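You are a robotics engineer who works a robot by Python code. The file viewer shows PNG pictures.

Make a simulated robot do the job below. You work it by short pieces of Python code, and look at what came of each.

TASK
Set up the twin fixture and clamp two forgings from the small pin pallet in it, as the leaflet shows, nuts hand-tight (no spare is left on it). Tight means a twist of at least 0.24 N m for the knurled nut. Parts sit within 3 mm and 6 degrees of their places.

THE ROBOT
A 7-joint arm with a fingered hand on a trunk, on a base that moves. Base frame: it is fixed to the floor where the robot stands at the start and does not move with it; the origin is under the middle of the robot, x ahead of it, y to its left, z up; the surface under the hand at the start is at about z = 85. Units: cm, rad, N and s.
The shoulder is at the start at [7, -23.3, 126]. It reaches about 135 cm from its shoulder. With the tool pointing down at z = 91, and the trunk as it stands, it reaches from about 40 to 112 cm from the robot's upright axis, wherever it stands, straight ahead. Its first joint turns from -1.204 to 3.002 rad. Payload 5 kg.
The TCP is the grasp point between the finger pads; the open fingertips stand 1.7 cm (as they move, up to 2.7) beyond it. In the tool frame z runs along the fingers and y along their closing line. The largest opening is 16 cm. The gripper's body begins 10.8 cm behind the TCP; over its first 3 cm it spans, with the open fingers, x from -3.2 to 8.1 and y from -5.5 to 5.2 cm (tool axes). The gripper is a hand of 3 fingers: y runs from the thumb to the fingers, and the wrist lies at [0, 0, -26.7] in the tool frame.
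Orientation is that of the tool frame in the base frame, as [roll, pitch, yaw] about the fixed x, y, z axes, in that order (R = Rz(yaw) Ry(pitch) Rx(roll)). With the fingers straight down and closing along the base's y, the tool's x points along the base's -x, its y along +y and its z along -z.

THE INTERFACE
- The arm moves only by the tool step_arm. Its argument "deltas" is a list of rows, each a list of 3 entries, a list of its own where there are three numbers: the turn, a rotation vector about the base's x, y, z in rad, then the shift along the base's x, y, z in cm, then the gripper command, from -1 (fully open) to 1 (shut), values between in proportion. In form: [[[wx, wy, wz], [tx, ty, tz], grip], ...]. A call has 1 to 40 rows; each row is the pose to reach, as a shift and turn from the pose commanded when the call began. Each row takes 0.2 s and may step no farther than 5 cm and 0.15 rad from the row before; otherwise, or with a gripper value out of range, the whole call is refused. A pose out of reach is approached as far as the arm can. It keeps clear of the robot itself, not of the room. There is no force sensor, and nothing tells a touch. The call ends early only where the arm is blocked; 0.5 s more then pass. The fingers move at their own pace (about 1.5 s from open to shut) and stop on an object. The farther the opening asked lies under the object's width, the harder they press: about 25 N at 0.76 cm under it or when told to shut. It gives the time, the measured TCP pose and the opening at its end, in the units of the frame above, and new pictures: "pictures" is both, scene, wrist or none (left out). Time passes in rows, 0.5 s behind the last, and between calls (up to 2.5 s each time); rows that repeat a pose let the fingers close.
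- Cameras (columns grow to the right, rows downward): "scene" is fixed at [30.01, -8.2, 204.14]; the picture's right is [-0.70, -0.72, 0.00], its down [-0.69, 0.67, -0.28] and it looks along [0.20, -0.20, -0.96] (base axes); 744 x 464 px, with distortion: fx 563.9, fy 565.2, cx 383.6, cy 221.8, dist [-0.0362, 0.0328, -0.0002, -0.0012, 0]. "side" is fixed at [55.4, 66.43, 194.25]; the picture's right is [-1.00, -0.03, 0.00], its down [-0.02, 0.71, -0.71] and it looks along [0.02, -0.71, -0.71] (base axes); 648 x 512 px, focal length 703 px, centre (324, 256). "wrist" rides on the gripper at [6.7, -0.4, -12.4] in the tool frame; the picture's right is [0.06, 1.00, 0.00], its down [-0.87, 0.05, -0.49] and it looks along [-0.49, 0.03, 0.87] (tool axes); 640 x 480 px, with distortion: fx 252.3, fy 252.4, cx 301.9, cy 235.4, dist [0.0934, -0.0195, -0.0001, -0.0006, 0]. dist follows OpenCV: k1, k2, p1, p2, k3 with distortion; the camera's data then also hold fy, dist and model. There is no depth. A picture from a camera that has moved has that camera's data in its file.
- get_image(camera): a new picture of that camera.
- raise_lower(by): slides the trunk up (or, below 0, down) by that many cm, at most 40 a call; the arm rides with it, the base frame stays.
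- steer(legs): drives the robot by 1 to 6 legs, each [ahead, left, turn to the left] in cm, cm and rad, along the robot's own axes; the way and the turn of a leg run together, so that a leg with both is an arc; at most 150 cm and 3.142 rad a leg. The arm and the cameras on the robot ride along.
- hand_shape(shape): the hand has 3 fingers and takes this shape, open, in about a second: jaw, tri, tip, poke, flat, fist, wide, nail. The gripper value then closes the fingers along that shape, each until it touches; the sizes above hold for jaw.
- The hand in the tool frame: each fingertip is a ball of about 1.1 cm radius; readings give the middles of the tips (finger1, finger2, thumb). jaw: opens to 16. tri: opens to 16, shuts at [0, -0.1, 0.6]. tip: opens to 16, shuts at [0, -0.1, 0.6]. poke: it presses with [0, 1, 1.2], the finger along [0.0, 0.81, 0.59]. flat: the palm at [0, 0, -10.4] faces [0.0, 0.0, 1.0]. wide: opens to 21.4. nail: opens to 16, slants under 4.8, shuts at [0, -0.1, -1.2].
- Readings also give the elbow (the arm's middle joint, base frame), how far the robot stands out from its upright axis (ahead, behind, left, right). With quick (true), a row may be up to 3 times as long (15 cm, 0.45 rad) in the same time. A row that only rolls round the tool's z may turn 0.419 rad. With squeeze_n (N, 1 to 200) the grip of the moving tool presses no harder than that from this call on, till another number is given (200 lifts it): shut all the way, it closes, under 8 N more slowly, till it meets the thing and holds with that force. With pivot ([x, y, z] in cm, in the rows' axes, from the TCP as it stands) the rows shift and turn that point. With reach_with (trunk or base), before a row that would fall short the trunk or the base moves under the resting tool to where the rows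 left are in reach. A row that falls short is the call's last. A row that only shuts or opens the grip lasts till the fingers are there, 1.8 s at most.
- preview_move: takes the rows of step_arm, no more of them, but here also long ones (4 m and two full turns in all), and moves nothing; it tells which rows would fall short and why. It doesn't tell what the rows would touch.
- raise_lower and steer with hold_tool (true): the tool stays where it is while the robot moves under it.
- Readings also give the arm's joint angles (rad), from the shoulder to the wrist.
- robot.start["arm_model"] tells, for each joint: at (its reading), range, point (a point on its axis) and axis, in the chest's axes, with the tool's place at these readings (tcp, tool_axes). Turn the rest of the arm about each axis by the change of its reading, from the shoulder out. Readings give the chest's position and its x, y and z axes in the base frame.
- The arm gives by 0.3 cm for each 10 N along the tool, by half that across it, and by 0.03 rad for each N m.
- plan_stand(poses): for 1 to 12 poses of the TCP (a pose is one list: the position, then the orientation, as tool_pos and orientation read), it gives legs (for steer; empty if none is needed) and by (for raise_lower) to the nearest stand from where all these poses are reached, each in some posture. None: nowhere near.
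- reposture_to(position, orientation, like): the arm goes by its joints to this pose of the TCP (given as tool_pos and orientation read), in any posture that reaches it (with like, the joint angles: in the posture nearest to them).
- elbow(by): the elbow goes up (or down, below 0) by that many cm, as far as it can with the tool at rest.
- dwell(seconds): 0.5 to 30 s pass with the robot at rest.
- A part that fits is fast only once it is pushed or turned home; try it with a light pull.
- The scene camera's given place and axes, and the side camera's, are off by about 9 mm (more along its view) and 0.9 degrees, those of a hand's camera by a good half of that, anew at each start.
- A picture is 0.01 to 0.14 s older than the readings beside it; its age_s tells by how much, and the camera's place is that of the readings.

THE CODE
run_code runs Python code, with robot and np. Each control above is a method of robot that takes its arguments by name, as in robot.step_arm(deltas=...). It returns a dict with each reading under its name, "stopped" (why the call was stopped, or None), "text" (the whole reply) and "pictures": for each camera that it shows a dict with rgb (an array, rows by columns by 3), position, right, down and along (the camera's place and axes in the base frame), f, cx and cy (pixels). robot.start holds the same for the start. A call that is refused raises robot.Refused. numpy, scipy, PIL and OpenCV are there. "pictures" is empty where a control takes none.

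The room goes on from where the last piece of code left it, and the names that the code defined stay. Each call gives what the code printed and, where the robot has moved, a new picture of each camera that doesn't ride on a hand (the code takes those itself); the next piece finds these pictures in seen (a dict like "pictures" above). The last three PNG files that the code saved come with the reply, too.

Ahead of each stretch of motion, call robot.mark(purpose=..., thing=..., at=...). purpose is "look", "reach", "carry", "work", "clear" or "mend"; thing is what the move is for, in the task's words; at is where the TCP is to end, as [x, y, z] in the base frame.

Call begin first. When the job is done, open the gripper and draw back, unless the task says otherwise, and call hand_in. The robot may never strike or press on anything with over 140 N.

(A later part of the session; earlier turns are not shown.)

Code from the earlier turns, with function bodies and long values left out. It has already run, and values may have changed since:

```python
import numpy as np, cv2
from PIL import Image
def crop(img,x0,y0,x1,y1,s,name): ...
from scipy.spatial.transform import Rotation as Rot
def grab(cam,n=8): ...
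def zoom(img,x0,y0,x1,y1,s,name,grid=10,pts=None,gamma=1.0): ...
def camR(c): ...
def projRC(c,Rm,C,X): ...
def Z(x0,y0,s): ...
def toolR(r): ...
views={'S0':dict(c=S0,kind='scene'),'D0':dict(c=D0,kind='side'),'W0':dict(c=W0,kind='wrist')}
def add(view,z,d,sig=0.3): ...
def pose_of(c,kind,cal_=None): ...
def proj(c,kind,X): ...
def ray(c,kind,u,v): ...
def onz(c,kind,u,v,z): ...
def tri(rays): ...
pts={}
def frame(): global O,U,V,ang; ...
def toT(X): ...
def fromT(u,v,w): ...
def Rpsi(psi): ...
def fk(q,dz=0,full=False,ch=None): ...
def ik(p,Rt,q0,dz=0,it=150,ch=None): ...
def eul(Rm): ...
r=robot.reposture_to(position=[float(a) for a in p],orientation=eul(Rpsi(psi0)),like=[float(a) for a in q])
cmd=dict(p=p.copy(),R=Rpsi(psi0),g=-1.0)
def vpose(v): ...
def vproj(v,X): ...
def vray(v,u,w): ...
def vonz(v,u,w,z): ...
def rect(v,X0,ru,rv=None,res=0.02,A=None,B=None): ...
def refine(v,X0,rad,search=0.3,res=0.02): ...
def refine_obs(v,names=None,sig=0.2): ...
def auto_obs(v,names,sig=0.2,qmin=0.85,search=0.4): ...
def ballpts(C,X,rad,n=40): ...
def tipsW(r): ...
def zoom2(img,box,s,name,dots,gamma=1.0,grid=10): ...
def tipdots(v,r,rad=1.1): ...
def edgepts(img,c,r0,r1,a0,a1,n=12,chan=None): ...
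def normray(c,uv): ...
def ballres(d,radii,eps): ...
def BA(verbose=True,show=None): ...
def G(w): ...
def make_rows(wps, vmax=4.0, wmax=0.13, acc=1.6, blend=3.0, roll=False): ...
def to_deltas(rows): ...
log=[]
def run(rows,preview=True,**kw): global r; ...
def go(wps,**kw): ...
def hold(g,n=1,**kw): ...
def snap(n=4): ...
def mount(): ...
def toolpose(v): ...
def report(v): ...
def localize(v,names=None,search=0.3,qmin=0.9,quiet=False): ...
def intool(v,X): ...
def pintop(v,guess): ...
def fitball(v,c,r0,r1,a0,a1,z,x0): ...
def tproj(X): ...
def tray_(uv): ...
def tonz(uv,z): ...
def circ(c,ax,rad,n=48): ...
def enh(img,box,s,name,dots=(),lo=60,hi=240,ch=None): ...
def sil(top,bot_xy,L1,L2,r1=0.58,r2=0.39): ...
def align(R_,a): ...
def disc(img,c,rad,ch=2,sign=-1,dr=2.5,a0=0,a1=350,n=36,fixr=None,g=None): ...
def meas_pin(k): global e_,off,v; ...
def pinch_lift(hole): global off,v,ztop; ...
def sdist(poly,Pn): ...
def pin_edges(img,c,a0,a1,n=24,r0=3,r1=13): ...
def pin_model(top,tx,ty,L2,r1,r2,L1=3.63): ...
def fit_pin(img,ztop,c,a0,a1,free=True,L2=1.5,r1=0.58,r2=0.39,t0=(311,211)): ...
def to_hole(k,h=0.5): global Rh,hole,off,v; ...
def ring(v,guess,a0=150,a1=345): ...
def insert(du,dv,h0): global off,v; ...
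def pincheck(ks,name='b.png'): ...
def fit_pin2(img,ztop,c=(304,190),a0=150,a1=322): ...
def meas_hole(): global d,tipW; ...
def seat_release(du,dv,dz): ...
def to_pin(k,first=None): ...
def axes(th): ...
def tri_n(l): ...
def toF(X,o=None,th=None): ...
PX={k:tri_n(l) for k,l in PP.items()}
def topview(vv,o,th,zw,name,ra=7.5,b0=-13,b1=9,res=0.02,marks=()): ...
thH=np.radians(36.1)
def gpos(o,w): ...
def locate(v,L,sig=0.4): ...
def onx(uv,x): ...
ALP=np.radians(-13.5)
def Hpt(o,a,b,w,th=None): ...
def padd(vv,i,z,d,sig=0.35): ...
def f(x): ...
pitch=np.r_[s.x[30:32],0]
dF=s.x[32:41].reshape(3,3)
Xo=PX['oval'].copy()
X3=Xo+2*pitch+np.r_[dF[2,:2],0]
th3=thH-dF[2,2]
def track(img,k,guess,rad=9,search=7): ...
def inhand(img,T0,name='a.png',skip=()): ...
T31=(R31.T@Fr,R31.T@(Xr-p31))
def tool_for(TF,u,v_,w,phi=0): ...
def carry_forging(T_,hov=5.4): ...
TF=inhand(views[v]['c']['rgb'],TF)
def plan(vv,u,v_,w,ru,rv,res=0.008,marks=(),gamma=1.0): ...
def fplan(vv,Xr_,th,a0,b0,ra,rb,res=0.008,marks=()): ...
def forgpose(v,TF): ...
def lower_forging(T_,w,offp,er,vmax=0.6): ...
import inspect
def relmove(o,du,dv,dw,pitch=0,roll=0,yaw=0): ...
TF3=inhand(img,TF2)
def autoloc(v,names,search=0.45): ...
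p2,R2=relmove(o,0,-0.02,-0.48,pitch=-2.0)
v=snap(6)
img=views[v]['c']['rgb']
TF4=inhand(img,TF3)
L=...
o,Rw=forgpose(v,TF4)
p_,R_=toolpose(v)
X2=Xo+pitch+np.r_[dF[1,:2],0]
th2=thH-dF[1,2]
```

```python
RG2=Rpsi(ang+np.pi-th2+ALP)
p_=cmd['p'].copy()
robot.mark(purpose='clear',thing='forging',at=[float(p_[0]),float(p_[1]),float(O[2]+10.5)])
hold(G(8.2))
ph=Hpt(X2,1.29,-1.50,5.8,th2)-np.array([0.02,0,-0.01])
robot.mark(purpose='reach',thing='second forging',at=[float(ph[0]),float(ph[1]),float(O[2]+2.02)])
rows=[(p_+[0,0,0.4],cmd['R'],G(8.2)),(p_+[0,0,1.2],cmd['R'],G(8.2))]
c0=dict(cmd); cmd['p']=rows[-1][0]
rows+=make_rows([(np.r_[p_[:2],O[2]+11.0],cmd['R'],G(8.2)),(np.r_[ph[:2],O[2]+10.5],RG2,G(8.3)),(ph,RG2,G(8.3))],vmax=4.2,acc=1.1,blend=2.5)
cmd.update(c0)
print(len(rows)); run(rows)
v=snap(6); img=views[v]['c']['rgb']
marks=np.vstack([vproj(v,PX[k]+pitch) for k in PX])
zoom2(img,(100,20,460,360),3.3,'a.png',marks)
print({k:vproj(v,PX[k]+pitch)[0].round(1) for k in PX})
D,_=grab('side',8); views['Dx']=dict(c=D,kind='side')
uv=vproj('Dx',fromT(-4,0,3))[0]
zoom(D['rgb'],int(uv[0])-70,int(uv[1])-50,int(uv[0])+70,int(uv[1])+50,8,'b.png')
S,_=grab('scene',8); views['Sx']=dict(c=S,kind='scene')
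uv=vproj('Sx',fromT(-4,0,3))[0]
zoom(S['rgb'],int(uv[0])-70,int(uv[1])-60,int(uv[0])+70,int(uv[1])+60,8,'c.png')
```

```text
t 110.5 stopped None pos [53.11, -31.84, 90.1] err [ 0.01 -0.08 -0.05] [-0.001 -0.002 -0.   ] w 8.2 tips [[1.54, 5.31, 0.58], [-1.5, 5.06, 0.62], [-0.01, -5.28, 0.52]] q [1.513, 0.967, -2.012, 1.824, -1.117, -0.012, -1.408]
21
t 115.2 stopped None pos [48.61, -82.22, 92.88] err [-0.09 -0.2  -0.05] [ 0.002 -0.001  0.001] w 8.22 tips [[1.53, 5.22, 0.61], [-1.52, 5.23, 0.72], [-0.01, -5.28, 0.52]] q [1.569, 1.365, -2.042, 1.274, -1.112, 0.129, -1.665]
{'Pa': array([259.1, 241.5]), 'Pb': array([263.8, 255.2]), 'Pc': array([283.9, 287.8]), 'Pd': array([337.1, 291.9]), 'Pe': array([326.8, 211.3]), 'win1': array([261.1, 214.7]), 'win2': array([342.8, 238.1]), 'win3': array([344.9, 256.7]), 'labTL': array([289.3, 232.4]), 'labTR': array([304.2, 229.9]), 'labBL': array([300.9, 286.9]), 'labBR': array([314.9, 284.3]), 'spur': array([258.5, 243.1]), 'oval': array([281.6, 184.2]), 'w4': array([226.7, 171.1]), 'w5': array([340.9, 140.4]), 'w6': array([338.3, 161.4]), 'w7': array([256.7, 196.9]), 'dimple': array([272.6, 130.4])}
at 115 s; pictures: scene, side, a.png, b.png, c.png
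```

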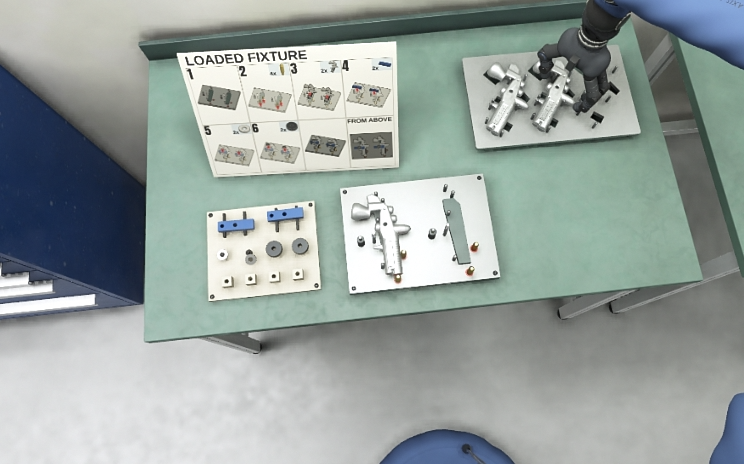

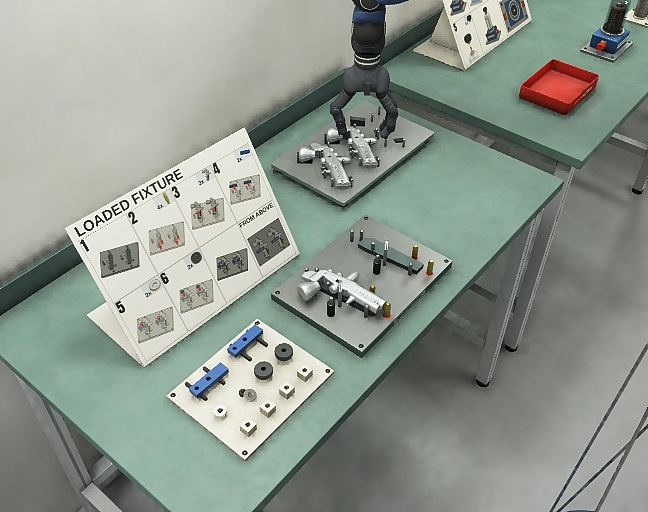

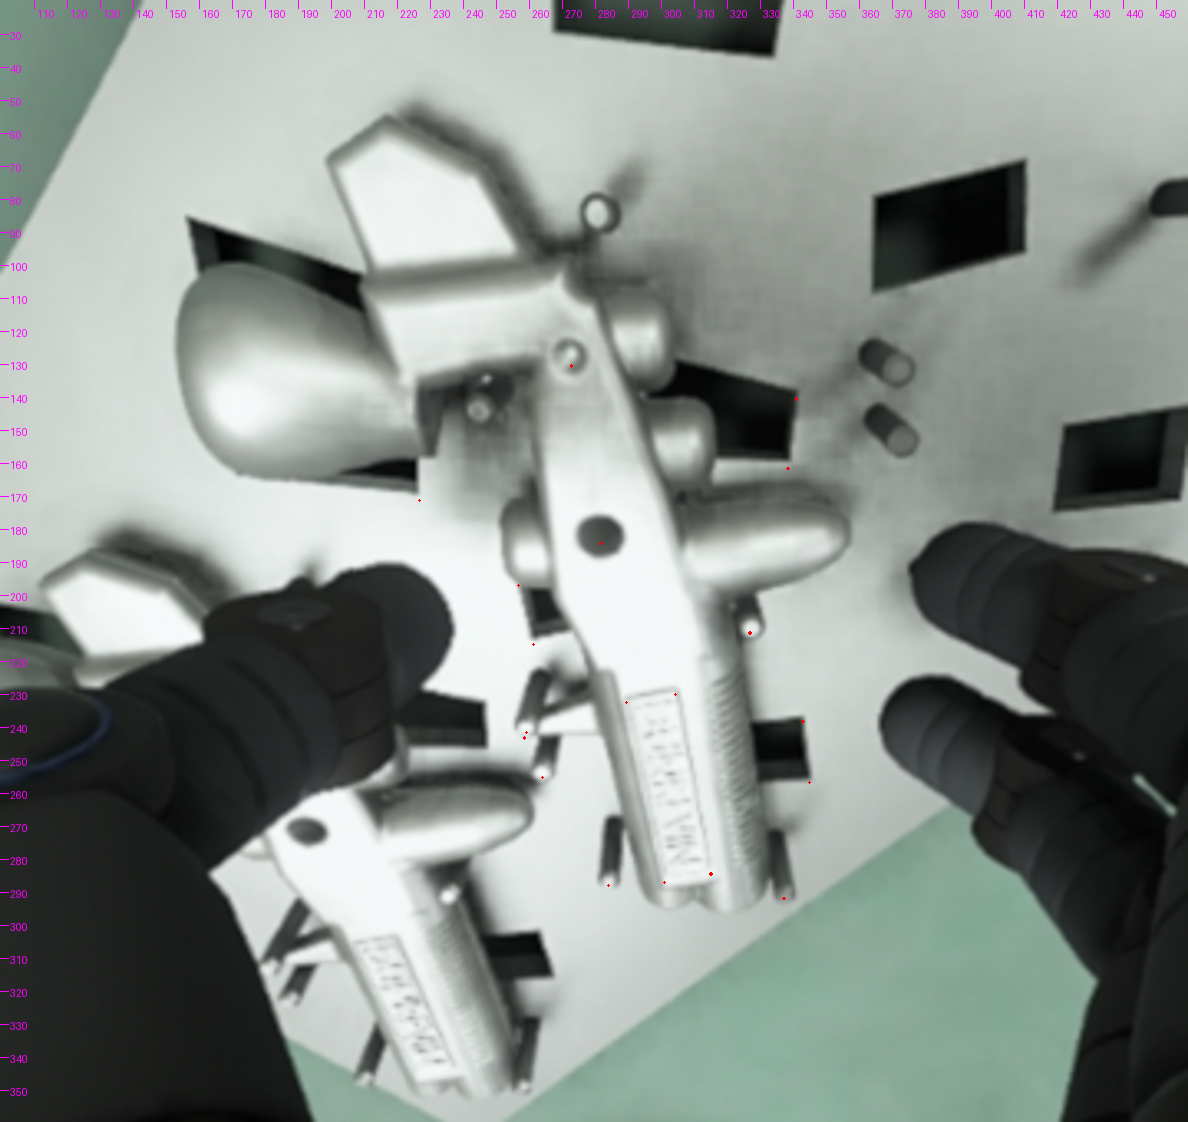

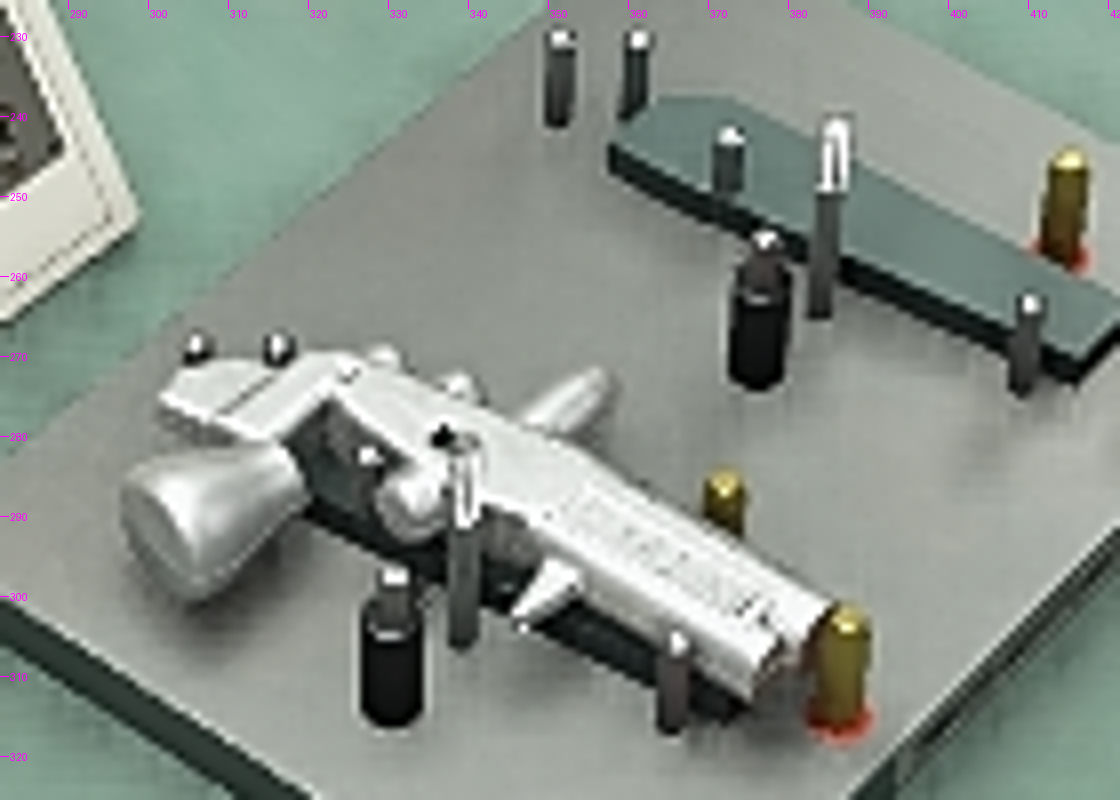

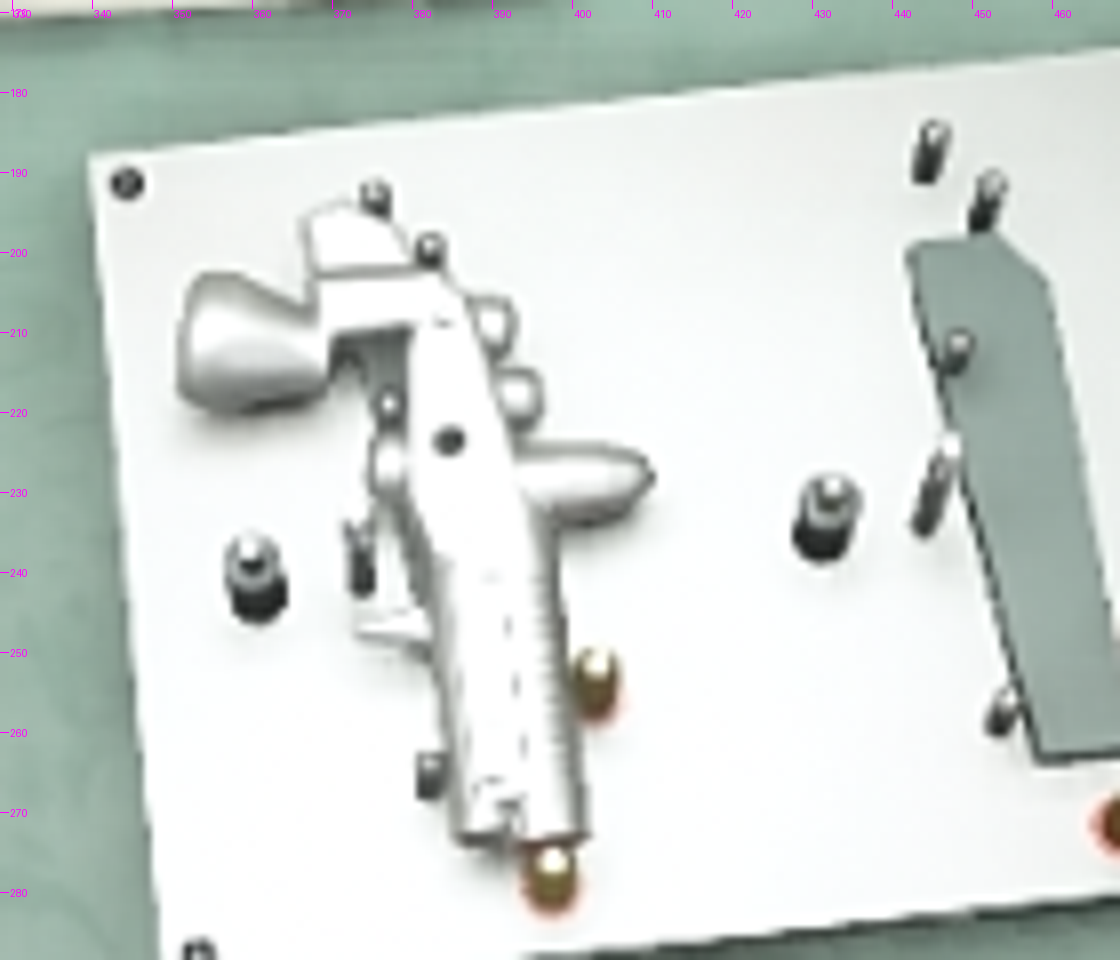

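```python
zz=lambda X,Y:np.array([100+X/3.3-0.5,20+Y/3.3-0.5])
ob={'w4':(417,493),'w5':(797,391),'w6':(790,461),'win1':(534,638),'win2':(804,717),'win3':(810,778),'Pe':(751,627),'Pa':(526,726),'Pb':(542,773),'Pc':(609,881),'Pd':(786,895)}
L=[(PX[k]+pitch,zz(*ob[k])) for k in ob]+[(PX['Pa']+2*pitch,zz(898,368)),(PX['Pb']+2*pitch,zz(903,440))]
off=locate(v,L)
def toH(X,o=X2,th=th2):
    A_,B_=axes(th); d=X-o; return np.array([d@A_,d@B_,X[2]-O[2]])
print('oval',toH(vonz(v,zz(600,536),PX['oval'][2])).round(2),'dimple',toH(vonz(v,zz(570,355),PX['dimple'][2])).round(2))
print('ref oval',toH(PX['oval'],Xo,thH).round(2),toH(PX['dimple'],Xo,thH).round(2))
Pc3=PX['Pc']+2*pitch; print('Pc3',toH(Pc3).round(2), 'Pb3',toH(PX['Pb']+2*pitch).round(2))
pg=Hpt(X2,1.29,-1.50,2.02,th2)
for nm,t in zip(['f1','f2','th'],r['fingertips']): print(nm,toH(pg+RG2@np.array(t)).round(2))
print('Pc3 in tool',(RG2.T@(Pc3-pg)).round(2),'Pb3',(RG2.T@(PX['Pb']+2*pitch-pg)).round(2),'Pe',(RG2.T@(PX['Pe']+pitch-pg)).round(2))
```

```text
res [ 0.3 -0.   0.2 -0.4 -0.3 -0.3 -0.4  0.1  0.  -0.3  0.3 -0.  -0.  -0.4 -0.   0.3 -0.1 -0.1 -0.   0.1 -0.2 -0.1  0.1  0.7  0.   0.7] [ 0.     0.001 -0.001 -0.02   0.187 -0.052]
W38 tool [ 48.74 -82.1   92.87] minus cmd [ 0.04 -0.08 -0.07] [ 0.0028 -0.0011 -0.0011] minus reading [ 0.13  0.12 -0.01]
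Traceback (most recent call last):
  File "code86", line 7, in <module>
    print('oval',toH(vonz(v,zz(600,536),PX['oval'][2])).round(2),'dimple',toH(vonz(v,zz(570,355),PX['dimple'][2])).round(2))
                     ~~~~^^^^^^^^^^^^^^^^^^^^^^^^^^^^^
TypeError: vonz() missing 1 required positional argument: 'z'
at 115 s; pictures: none, as the robot has not moved
```

```python
print('oval',toH(vonz(v,*zz(600,536),PX['oval'][2])).round(2),'dimple',toH(vonz(v,*zz(570,355),PX['dimple'][2])).round(2))
print('ref oval',toH(PX['oval'],Xo,thH).round(2),toH(PX['dimple'],Xo,thH).round(2))
Pc3=PX['Pc']+2*pitch; print('Pc3',toH(Pc3).round(2), 'Pb3',toH(PX['Pb']+2*pitch).round(2))
pg=Hpt(X2,1.29,-1.50,2.02,th2)
for nm,t in zip(['f1','f2','th'],r['fingertips']): print(nm,toH(pg+RG2@np.array(t)).round(2))
print('Pc3 in tool',(RG2.T@(Pc3-pg)).round(2),'Pb3',(RG2.T@(PX['Pb']+2*pitch-pg)).round(2),'Pe',(RG2.T@(PX['Pe']+pitch-pg)).round(2))
print('off in tool',RG2.T@off)
```

```text
oval [-0.03 -0.03  2.47] dimple [0.16 3.38 2.5 ]
ref oval [0.   0.   2.47] [0.18 3.4  2.5 ]
Pc3 [ 6.98 -2.72  2.78] Pb3 [6.1  0.84 2.77]
f1 [ 6.72 -1.23  1.41]
f2 [ 6.02 -4.2   1.3 ]
th [-3.85 -0.28  1.5 ]
Pc3 in tool [ 0.14  5.82 -0.76] Pb3 [ 3.39  4.13 -0.75] Pe [-0.55  1.69 -0.74]
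off in tool [ 0.07814614 -0.03676697  0.06905175]
at 115 s; pictures: none, as the robot has not moved
```

```python
pg=Hpt(X2,1.27,-1.49,2.02,th2)-np.array([0.03,-0.04,-0.04])
robot.mark(purpose='reach',thing='second forging',at=[float(a) for a in pg])
rows=make_rows([(pg+[0,0,2.6],RG2,G(8.3)),(pg,RG2,G(8.3))],vmax=0.8,acc=0.35,blend=0.5)
rows+=[(pg,RG2,G(7.7)),(pg,RG2,1.0),(pg,RG2,1.0)]
run(rows,squeeze_n=200)
print(log[-8][1]['fingertips'],log[-7][1]['fingertips'],[l[1]['fingertips'] for l in log if abs(l[1]['clock']-96.9)<0.05])
v=snap(4); img=views[v]['c']['rgb']
TG=inhand(img,T31)
```

```text
t 117.9 stopped None pos [48.84, -82.11, 89.31] err [ 0.13 -0.13  0.13] [-0.     0.007 -0.005] w 6.04 tips [[1.48, 4.81, 0.67], [-1.49, 2.69, 0.27], [-0.01, -4.27, 0.42]] q [1.501, 1.33, -2.047, 1.239, -1.047, 0.147, -1.649]
[[1.52, 4.81, 0.63], [-1.55, 2.74, 0.47], [0.0, -4.19, 0.53]] [[1.52, 4.81, 0.63], [-1.55, 2.74, 0.47], [0.0, -4.19, 0.53]] [[[1.42, 4.66, 0.65], [-1.55, 2.74, 0.47], [0.04, -4.3, 0.41]]]
[('finT', np.float32(0.99)), ('finL', np.float32(0.99)), ('dimple', np.float32(0.97)), ('oval', np.float32(0.99)), ('labTL', np.float32(0.97)), ('labTR', np.float32(0.94)), ('labB', np.float32(0.9)), ('step', np.float32(0.99))] res [ 0.   0.  -0.   0.   0.  -0.   0.  -0.  -0.   0.2 -0.  -0.1 -0.  -0.  -0.  -0.  -0. ] sd [0.01  0.006 0.002 0.011 0.012 0.023]
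t [ 1.15 -1.28  0.71] rot vs start (forging axes, deg) [ 0.23 -0.27  0.08]
at 118 s; pictures: scene, side, a.png
```

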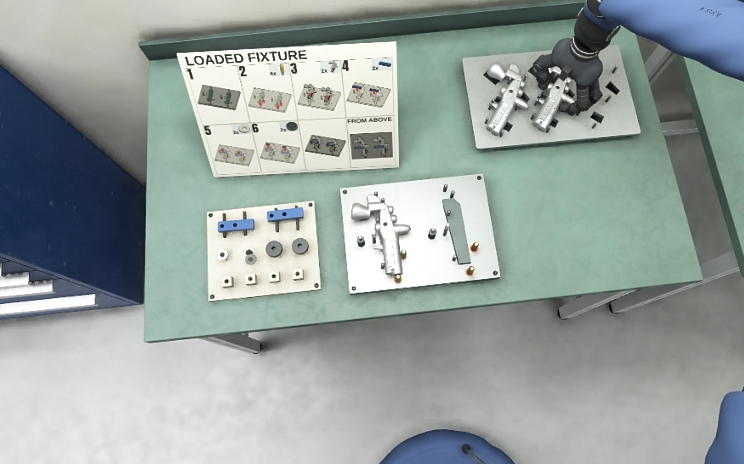

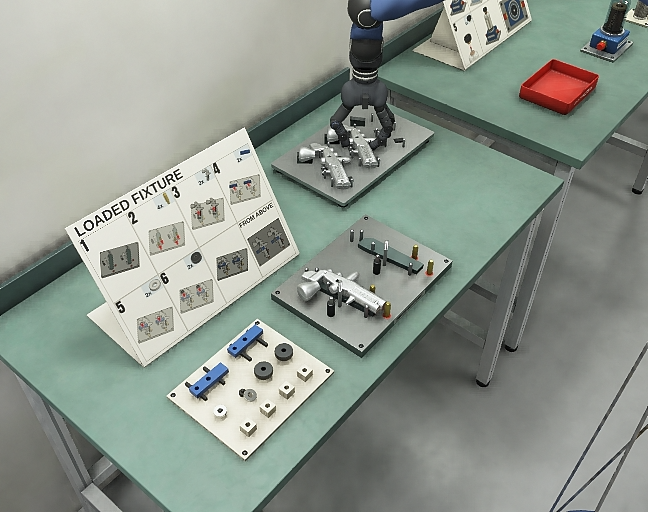

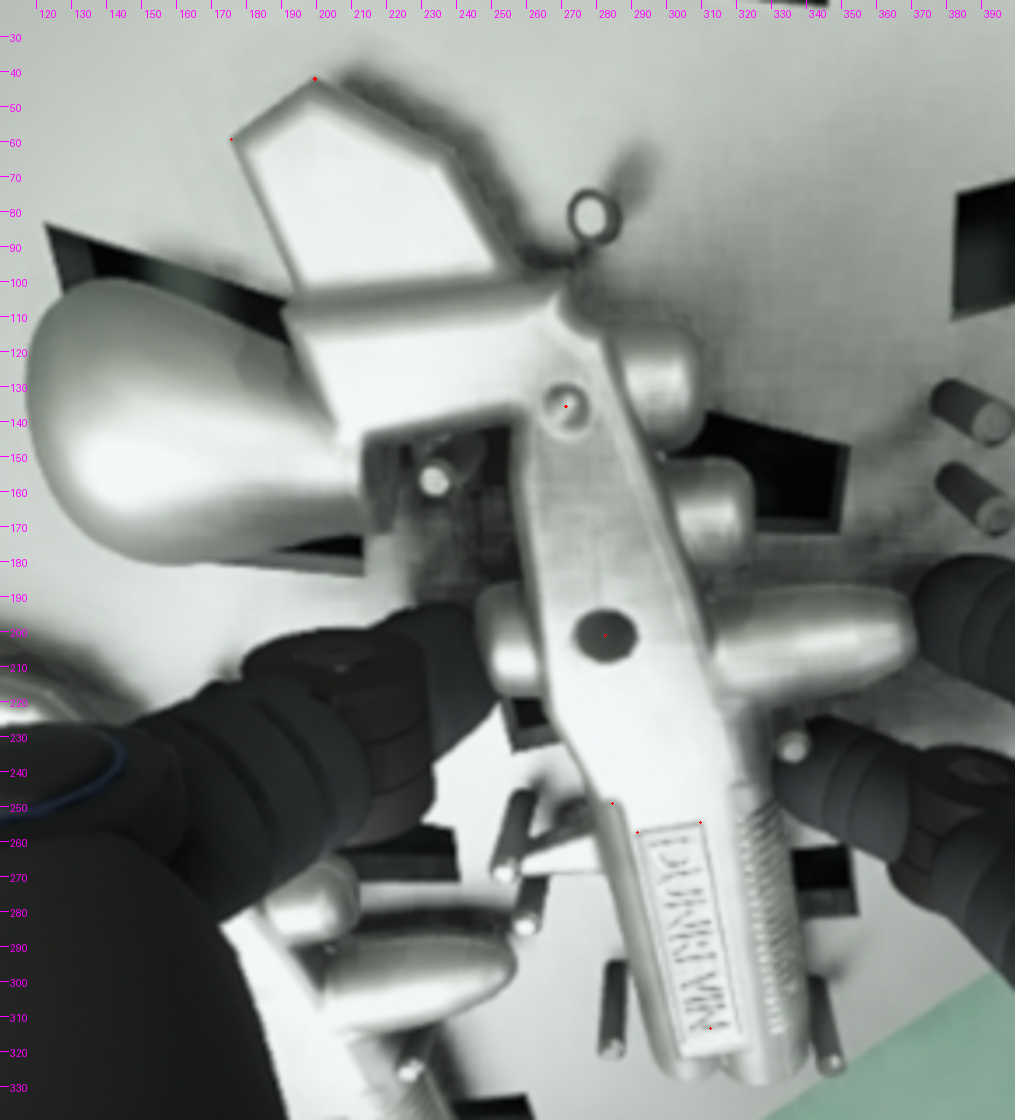

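```python
p_=cmd['p'].copy(); e_=-0.3*RG2[:,1]
robot.mark(purpose='carry',thing='second forging',at=[float(a) for a in fromT(9.1,0.1,3.1)])
rows=[(p_+e_*0.6,RG2,1.0)]+[(p_+e_+[0,0,h],RG2,1.0) for h in (0.2,0.5,0.9,1.4,2,2.7,3.4,4,4.4)]
run(rows)
v=snap(4); img=views[v]['c']['rgb']
TFa=TF
TF=inhand(img,TFa); print(TFa[1])
```

```text
t 120.2 stopped None pos [49.11, -82.11, 93.55] err [ 0.1  -0.14 -0.03] [0.003 0.002 0.001] w 5.99 tips [[1.48, 4.81, 0.67], [-1.49, 2.77, 0.32], [-0.03, -4.08, 0.31]] q [1.599, 1.363, -2.059, 1.278, -1.126, 0.129, -1.663]
[('finT', np.float32(0.81)), ('finL', np.float32(0.99)), ('dimple', np.float32(0.94)), ('oval', np.float32(0.98)), ('labTL', np.float32(0.96)), ('labTR', np.float32(0.94)), ('labB', np.float32(0.86)), ('step', np.float32(0.71))] res [-0.  -0.   0.1 -0.  -0.1 -0.   0.2 -0.   0.2 -0.  -0.  -0.  -0.  -0.1 -0.3  0.2  0. ] sd [0.01  0.006 0.002 0.01  0.013 0.023]
t [ 1.13 -1.18  0.72] rot vs start (forging axes, deg) [ 2.69 -0.34  0.35]
[ 1.22038155 -1.24399906  0.81410059]
at 120 s; pictures: scene, side, a.png
```

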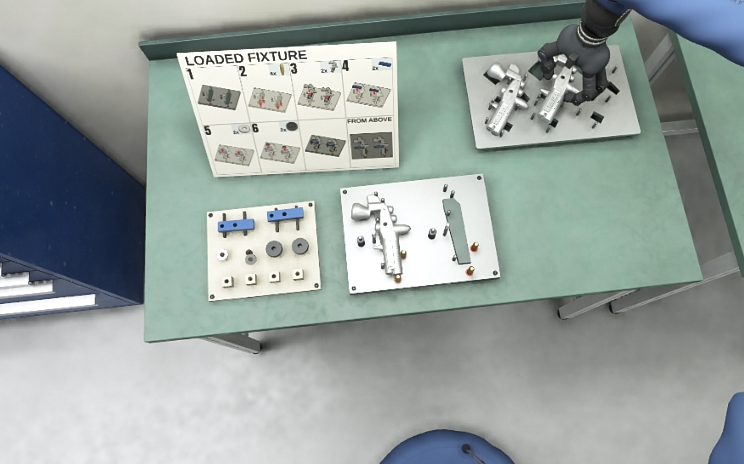

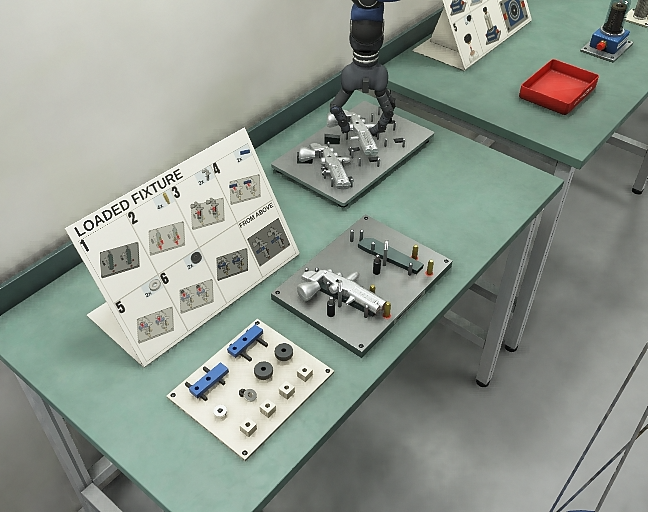

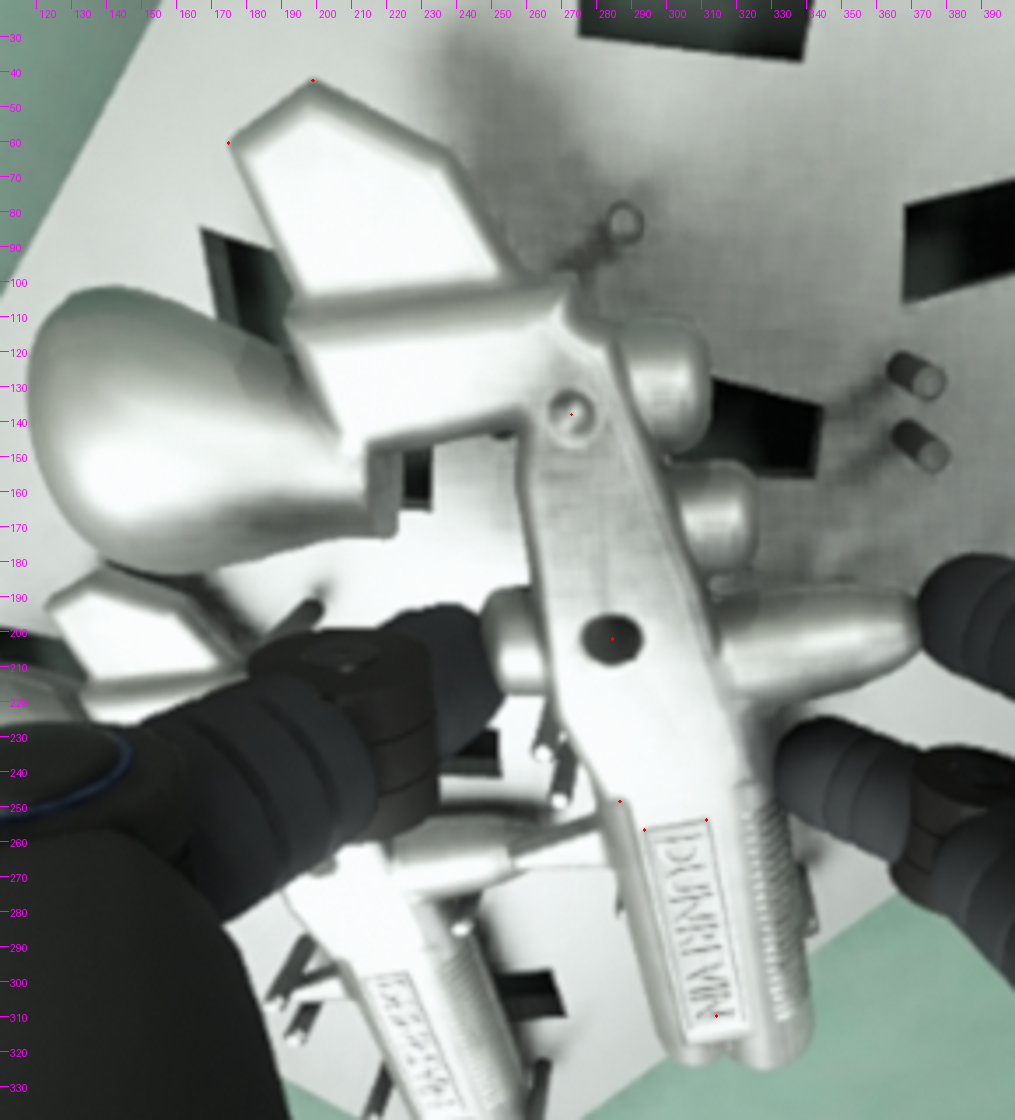

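```python
for a_,b_ in [('gA1','gB1'),('gA2','gB2'),('gA3','gB3'),('gA4','gB4'),('HA1','HB1'),('HA2','HB2'),('studA','studB'),('heelA','heelB')]: print(a_,(toT(pts[b_])-toT(pts[a_])).round(2))
TB=(8.18,1.48)
carry_forging(TB)
v=snap(6); img=views[v]['c']['rgb']
TF=inhand(img,TF)
off=localize(v,['F1','F2','F3','F4']); o,Rw=forgpose(v,TF)
mk=np.vstack([vproj(v,pts[k]) for k in ['F1','F2','F3','F4','studA','studB','heelA','heelB','gA1','gA2','gA3','gA4','gB1','gB2','gB3','gB4']])
zoom2(img,(0,0,640,400),2.2,'b.png',mk)
```

```text
gA1 [15.19  0.07 -0.1 ]
gA2 [15.23  0.1  -0.06]
gA3 [15.26  0.03 -0.05]
gA4 [15.13 -0.01  0.03]
HA1 [15.18  0.    0.  ]
HA2 [15.18  0.02  0.  ]
studA [15.26  0.    0.02]
heelA [15.18  0.03  0.06]
t 124.1 stopped None pos [43.58, -43.62, 93.4] err [-0.07  0.02  0.14] [ 0.001 -0.002 -0.   ] w 5.98 tips [[1.48, 4.81, 0.67], [-1.49, 2.77, 0.32], [-0.03, -4.08, 0.31]] q [1.564, 1.269, -2.032, 2.014, -1.15, -0.152, -1.529]
[('finT', np.float32(0.79)), ('finL', np.float32(0.98)), ('dimple', np.float32(0.73)), ('oval', np.float32(0.92)), ('labTL', np.float32(0.79)), ('labTR', np.float32(0.74)), ('labB', np.float32(0.59)), ('step', np.float32(0.8))] res [ 0.1 -0.   0.1 -0.  -0.2  0.  -0.   0.  -0.3 -0.   0.2 -0.2 -0.1 -0.1  0.2  0.5  0.1] sd [0.011 0.006 0.002 0.011 0.013 0.025]
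t [ 1.12 -1.2   0.76] rot vs start (forging axes, deg) [ 3.06 -0.19  0.25]
W41 [] res [] e [0. 0. 0. 0. 0. 0.]
W41 tool [ 43.71 -43.74  93.17] minus cmd [ 0.06 -0.1  -0.09] [0.0019 0.0018 0.0008] minus reading [ 0.13 -0.12 -0.23]
forging at [8.22 1.53 5.22] rot deg (pitch,roll,yaw) [ 0.22  0.16 -0.07]
at 124 s; pictures: scene, side, a.png, b.png
```

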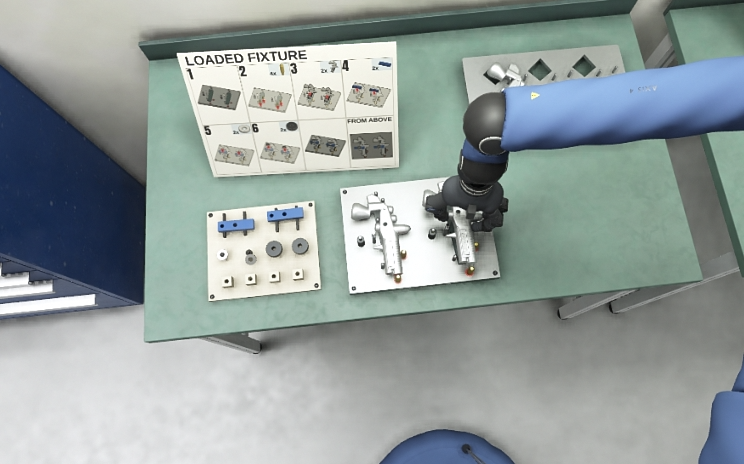

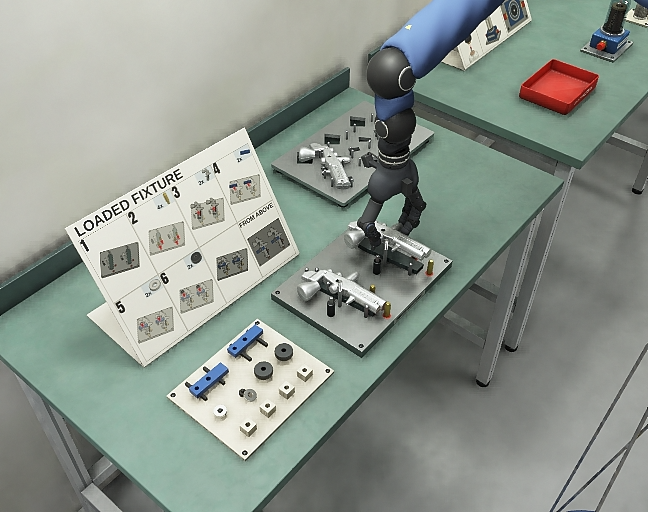

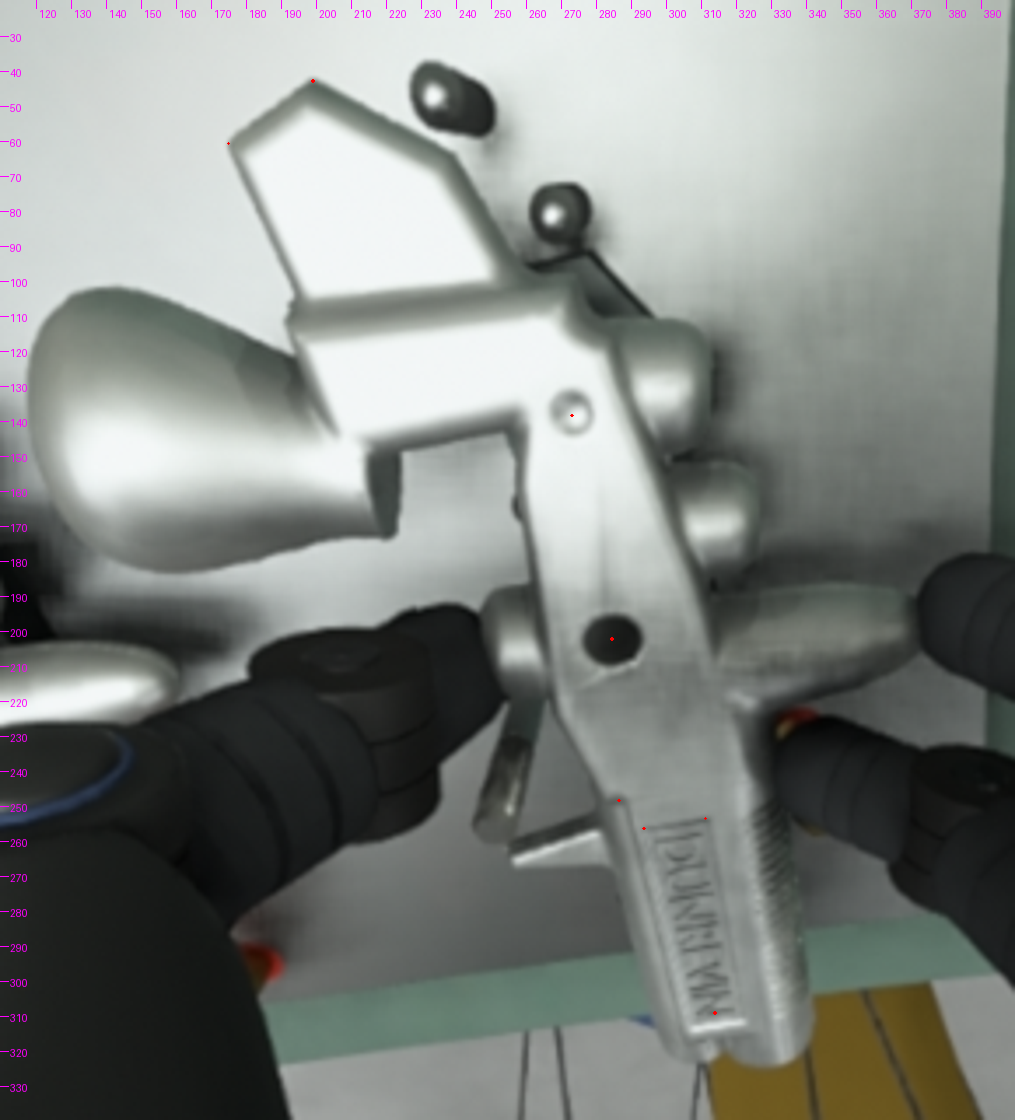

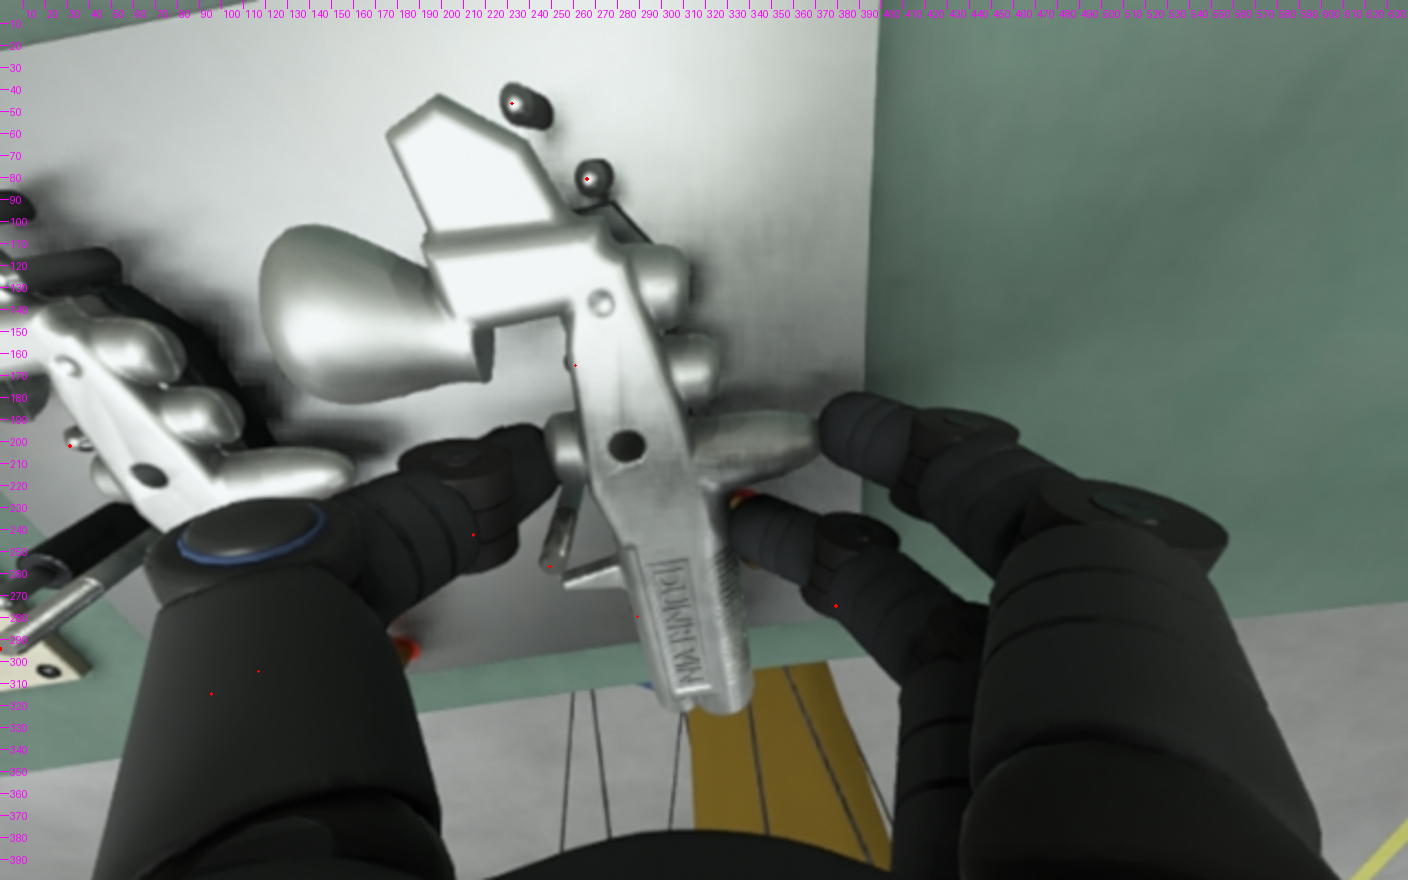

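```python
def match(vA,XA,vB,XB,rad=10,search=6):
    S_=4
    def patch(im,u,v_,n):
        a=np.arange(-n*S_,n*S_+1,dtype=np.float32)/S_; X_,Y_=np.meshgrid(a+np.float32(u),a+np.float32(v_))
        g=cv2.remap(im.mean(2).astype(np.float32),X_,Y_,cv2.INTER_CUBIC); return cv2.GaussianBlur(g,(0,0),2)
    ua=vproj(vA,XA)[0]; ub=vproj(vB,XB)[0]
    T=patch(views[vA]['c']['rgb'],*ua,rad); I=patch(views[vB]['c']['rgb'],*ub,rad+search)
    m=cv2.matchTemplate(I,T,cv2.TM_CCOEFF_NORMED); i,j=np.unravel_index(m.argmax(),m.shape)
    return ub+(np.array([j,i])-search*S_)/S_,m.max(),ua
report('W33')
dB=15.185*U
feat={'g1':pts['gA1']-[0,0,1.4],'g2':pts['gA2']-[0,0,1.2],'stud':pts['studA']-[0,0,0.6]}
feat['pad']=vonz(v,277,92,O[2]+1.1)-dB
L=[]
for k,X in feat.items():
    uv,q,ua=match('W33',X,v,X+dB,rad={'g1':14,'g2':11,'stud':7,'pad':5}[k]); print(k,uv.round(1),round(float(q),2),ua.round(1),(uv-vproj(v,X+dB)[0]).round(1)); L.append((X+dB,uv))
for k in ['T3','T4']:
    print(k,vproj(v,pts[k])[0])
X,q=refine(v,pts['T3'],0.6,0.5); print(q,vproj(v,X)[0])
if q>0.6: L.append((pts['T3'],vproj(v,X)[0]))
L.append((pts['HA2'],vproj(v,pts['HA2'])[0])); L.pop()
off=locate(v,L); o,Rw=forgpose(v,TF)
zoom2(views['W33']['c']['rgb'],(110,20,400,340),3.5,'a.png',np.vstack([vproj('W33',X) for X in feat.values()]))
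```

```text
W33 tool [ 53.16 -31.76  93.44] minus cmd [0.03 0.04 0.1 ] [ 0.0027  0.0009 -0.0032] minus reading [-0.11 -0.06  0.17]
g1 [239.3  48.1] 0.97 [238.2  46. ] [ 1.5 -1.8]
g2 [269.5  80.7] 0.94 [268.9  78.6] [ 1.2 -1.5]
stud [251.  248.9] 0.96 [251.8 247.5] [ 1.  -2.2]
pad [278.3  90.3] 0.95 [277.6  88.3] [ 1.2 -1.8]
T3 [ 19.87985288 306.44698319]
T4 [-167.24477475  333.49037167]
0.8519811586298217 [ 21.69629453 304.70539828]
res [-0.1  0.   0.  -0.2  0.2  0.2 -0.1  0.1 -0.  -0. ] [ 0.001  0.001  0.001 -0.008  0.072  0.098]
W41 tool [ 43.71 -43.65  93.28] minus cmd [ 0.06 -0.01  0.02] [0.0037 0.0013 0.001 ] minus reading [ 0.13 -0.03 -0.12]
forging at [8.14 1.47 5.32] rot deg (pitch,roll,yaw) [ 0.18  0.26 -0.06]
at 124 s; pictures: a.png
```

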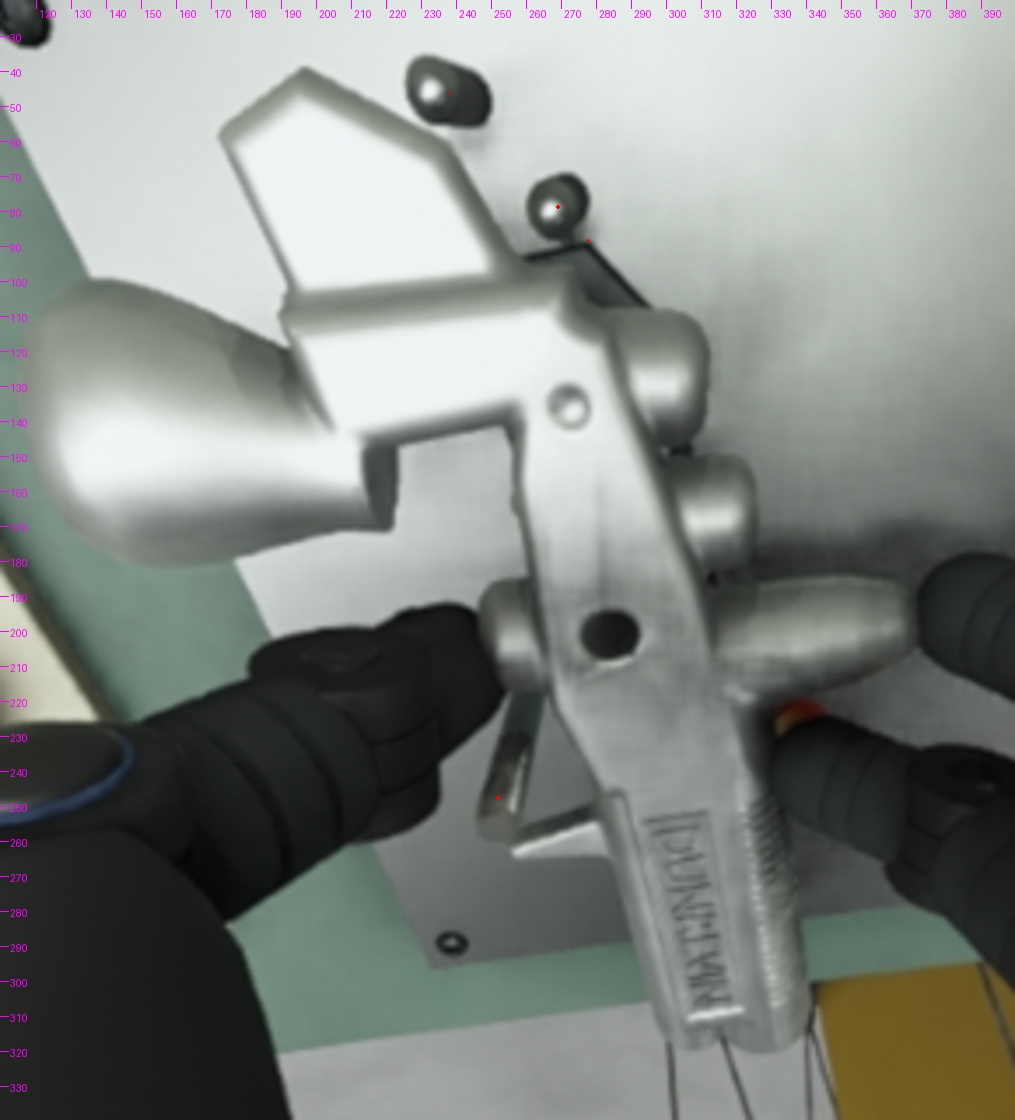

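```python
print('A oval',toT(vonz(v,67.3,215.5,O[2]+3.25)).round(2))
p2,R2=relmove(o,0.015,0.0,-2.6,pitch=-0.2,yaw=0.15)
robot.mark(purpose='carry',thing='second forging',at=[float(a) for a in p2-[0,0,0.6]])
go([(p2+[0,0,1.9],R2,1.0),(p2+[0,0,0.8],R2,1.0),(p2,R2,1.0)],vmax=0.45,acc=0.25,blend=0.2)
v=snap(6); img=views[v]['c']['rgb']
TFb=inhand(img,TF)
L=[]
for k,X in feat.items():
    uv,q,ua=match('W36',X,v,X+dB,rad={'g1':14,'g2':11,'stud':7,'pad':5}[k]); print(k,uv.round(1),round(float(q),2),ua.round(1),(uv-vproj(v,X+dB)[0]).round(1)); 
    if q>0.8: L.append((X+dB,uv))
off=locate(v,L); o,Rw=forgpose(v,TFb)
```

```text
A oval [-7.01  1.5   3.25]
t 126.1 stopped None pos [43.65, -43.62, 90.58] err [ 0.01  0.03 -0.08] [-0.002  0.002  0.001] w 5.88 tips [[1.51, 4.86, 0.76], [-1.49, 2.77, 0.32], [0.04, -4.03, 0.51]] q [1.515, 1.246, -2.044, 1.977, -1.1, -0.171, -1.55]
[('finT', np.float32(0.75)), ('finL', np.float32(0.97)), ('dimple', np.float32(0.72)), ('oval', np.float32(0.86)), ('labTL', np.float32(0.77)), ('labTR', np.float32(0.63)), ('labB', np.float32(0.57)), ('step', np.float32(0.72))] res [ 0.2 -0.2 -0.   0.1 -0.3  0.  -0.1  0.  -0.3 -0.   0.2 -0.3 -0.1 -0.1  0.4  0.7  0.1] sd [0.011 0.006 0.002 0.011 0.014 0.026]
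t [ 1.1  -1.14  0.82] rot vs start (forging axes, deg) [ 4.7  -0.29  0.36]
g1 [228.5  44.9] 0.82 [226.1  41.4] [ 1.8 -3.2]
g2 [264.9  82.6] 0.88 [264.3  82.1] [ 2.  -3.2]
stud [244.  278.4] 0.73 [244.7 281. ] [ 2.  -1.2]
pad [276.5  96.6] 0.98 [274.8  92.6] [ 3.2 -0.2]
res [ 0.3  0.2  0.2  0.7 -1.1 -2. ] [ 0.001  0.001  0.001  0.015  0.145 -0.076]
W42 tool [ 43.76 -43.63  90.61] minus cmd [ 0.12  0.02 -0.05] [ 0.0008  0.0017 -0.0012] minus reading [ 0.11 -0.01  0.03]
forging at [8.15 1.48 2.6 ] rot deg (pitch,roll,yaw) [1.71 0.02 0.09]
at 126 s; pictures: scene, side, a.png
```

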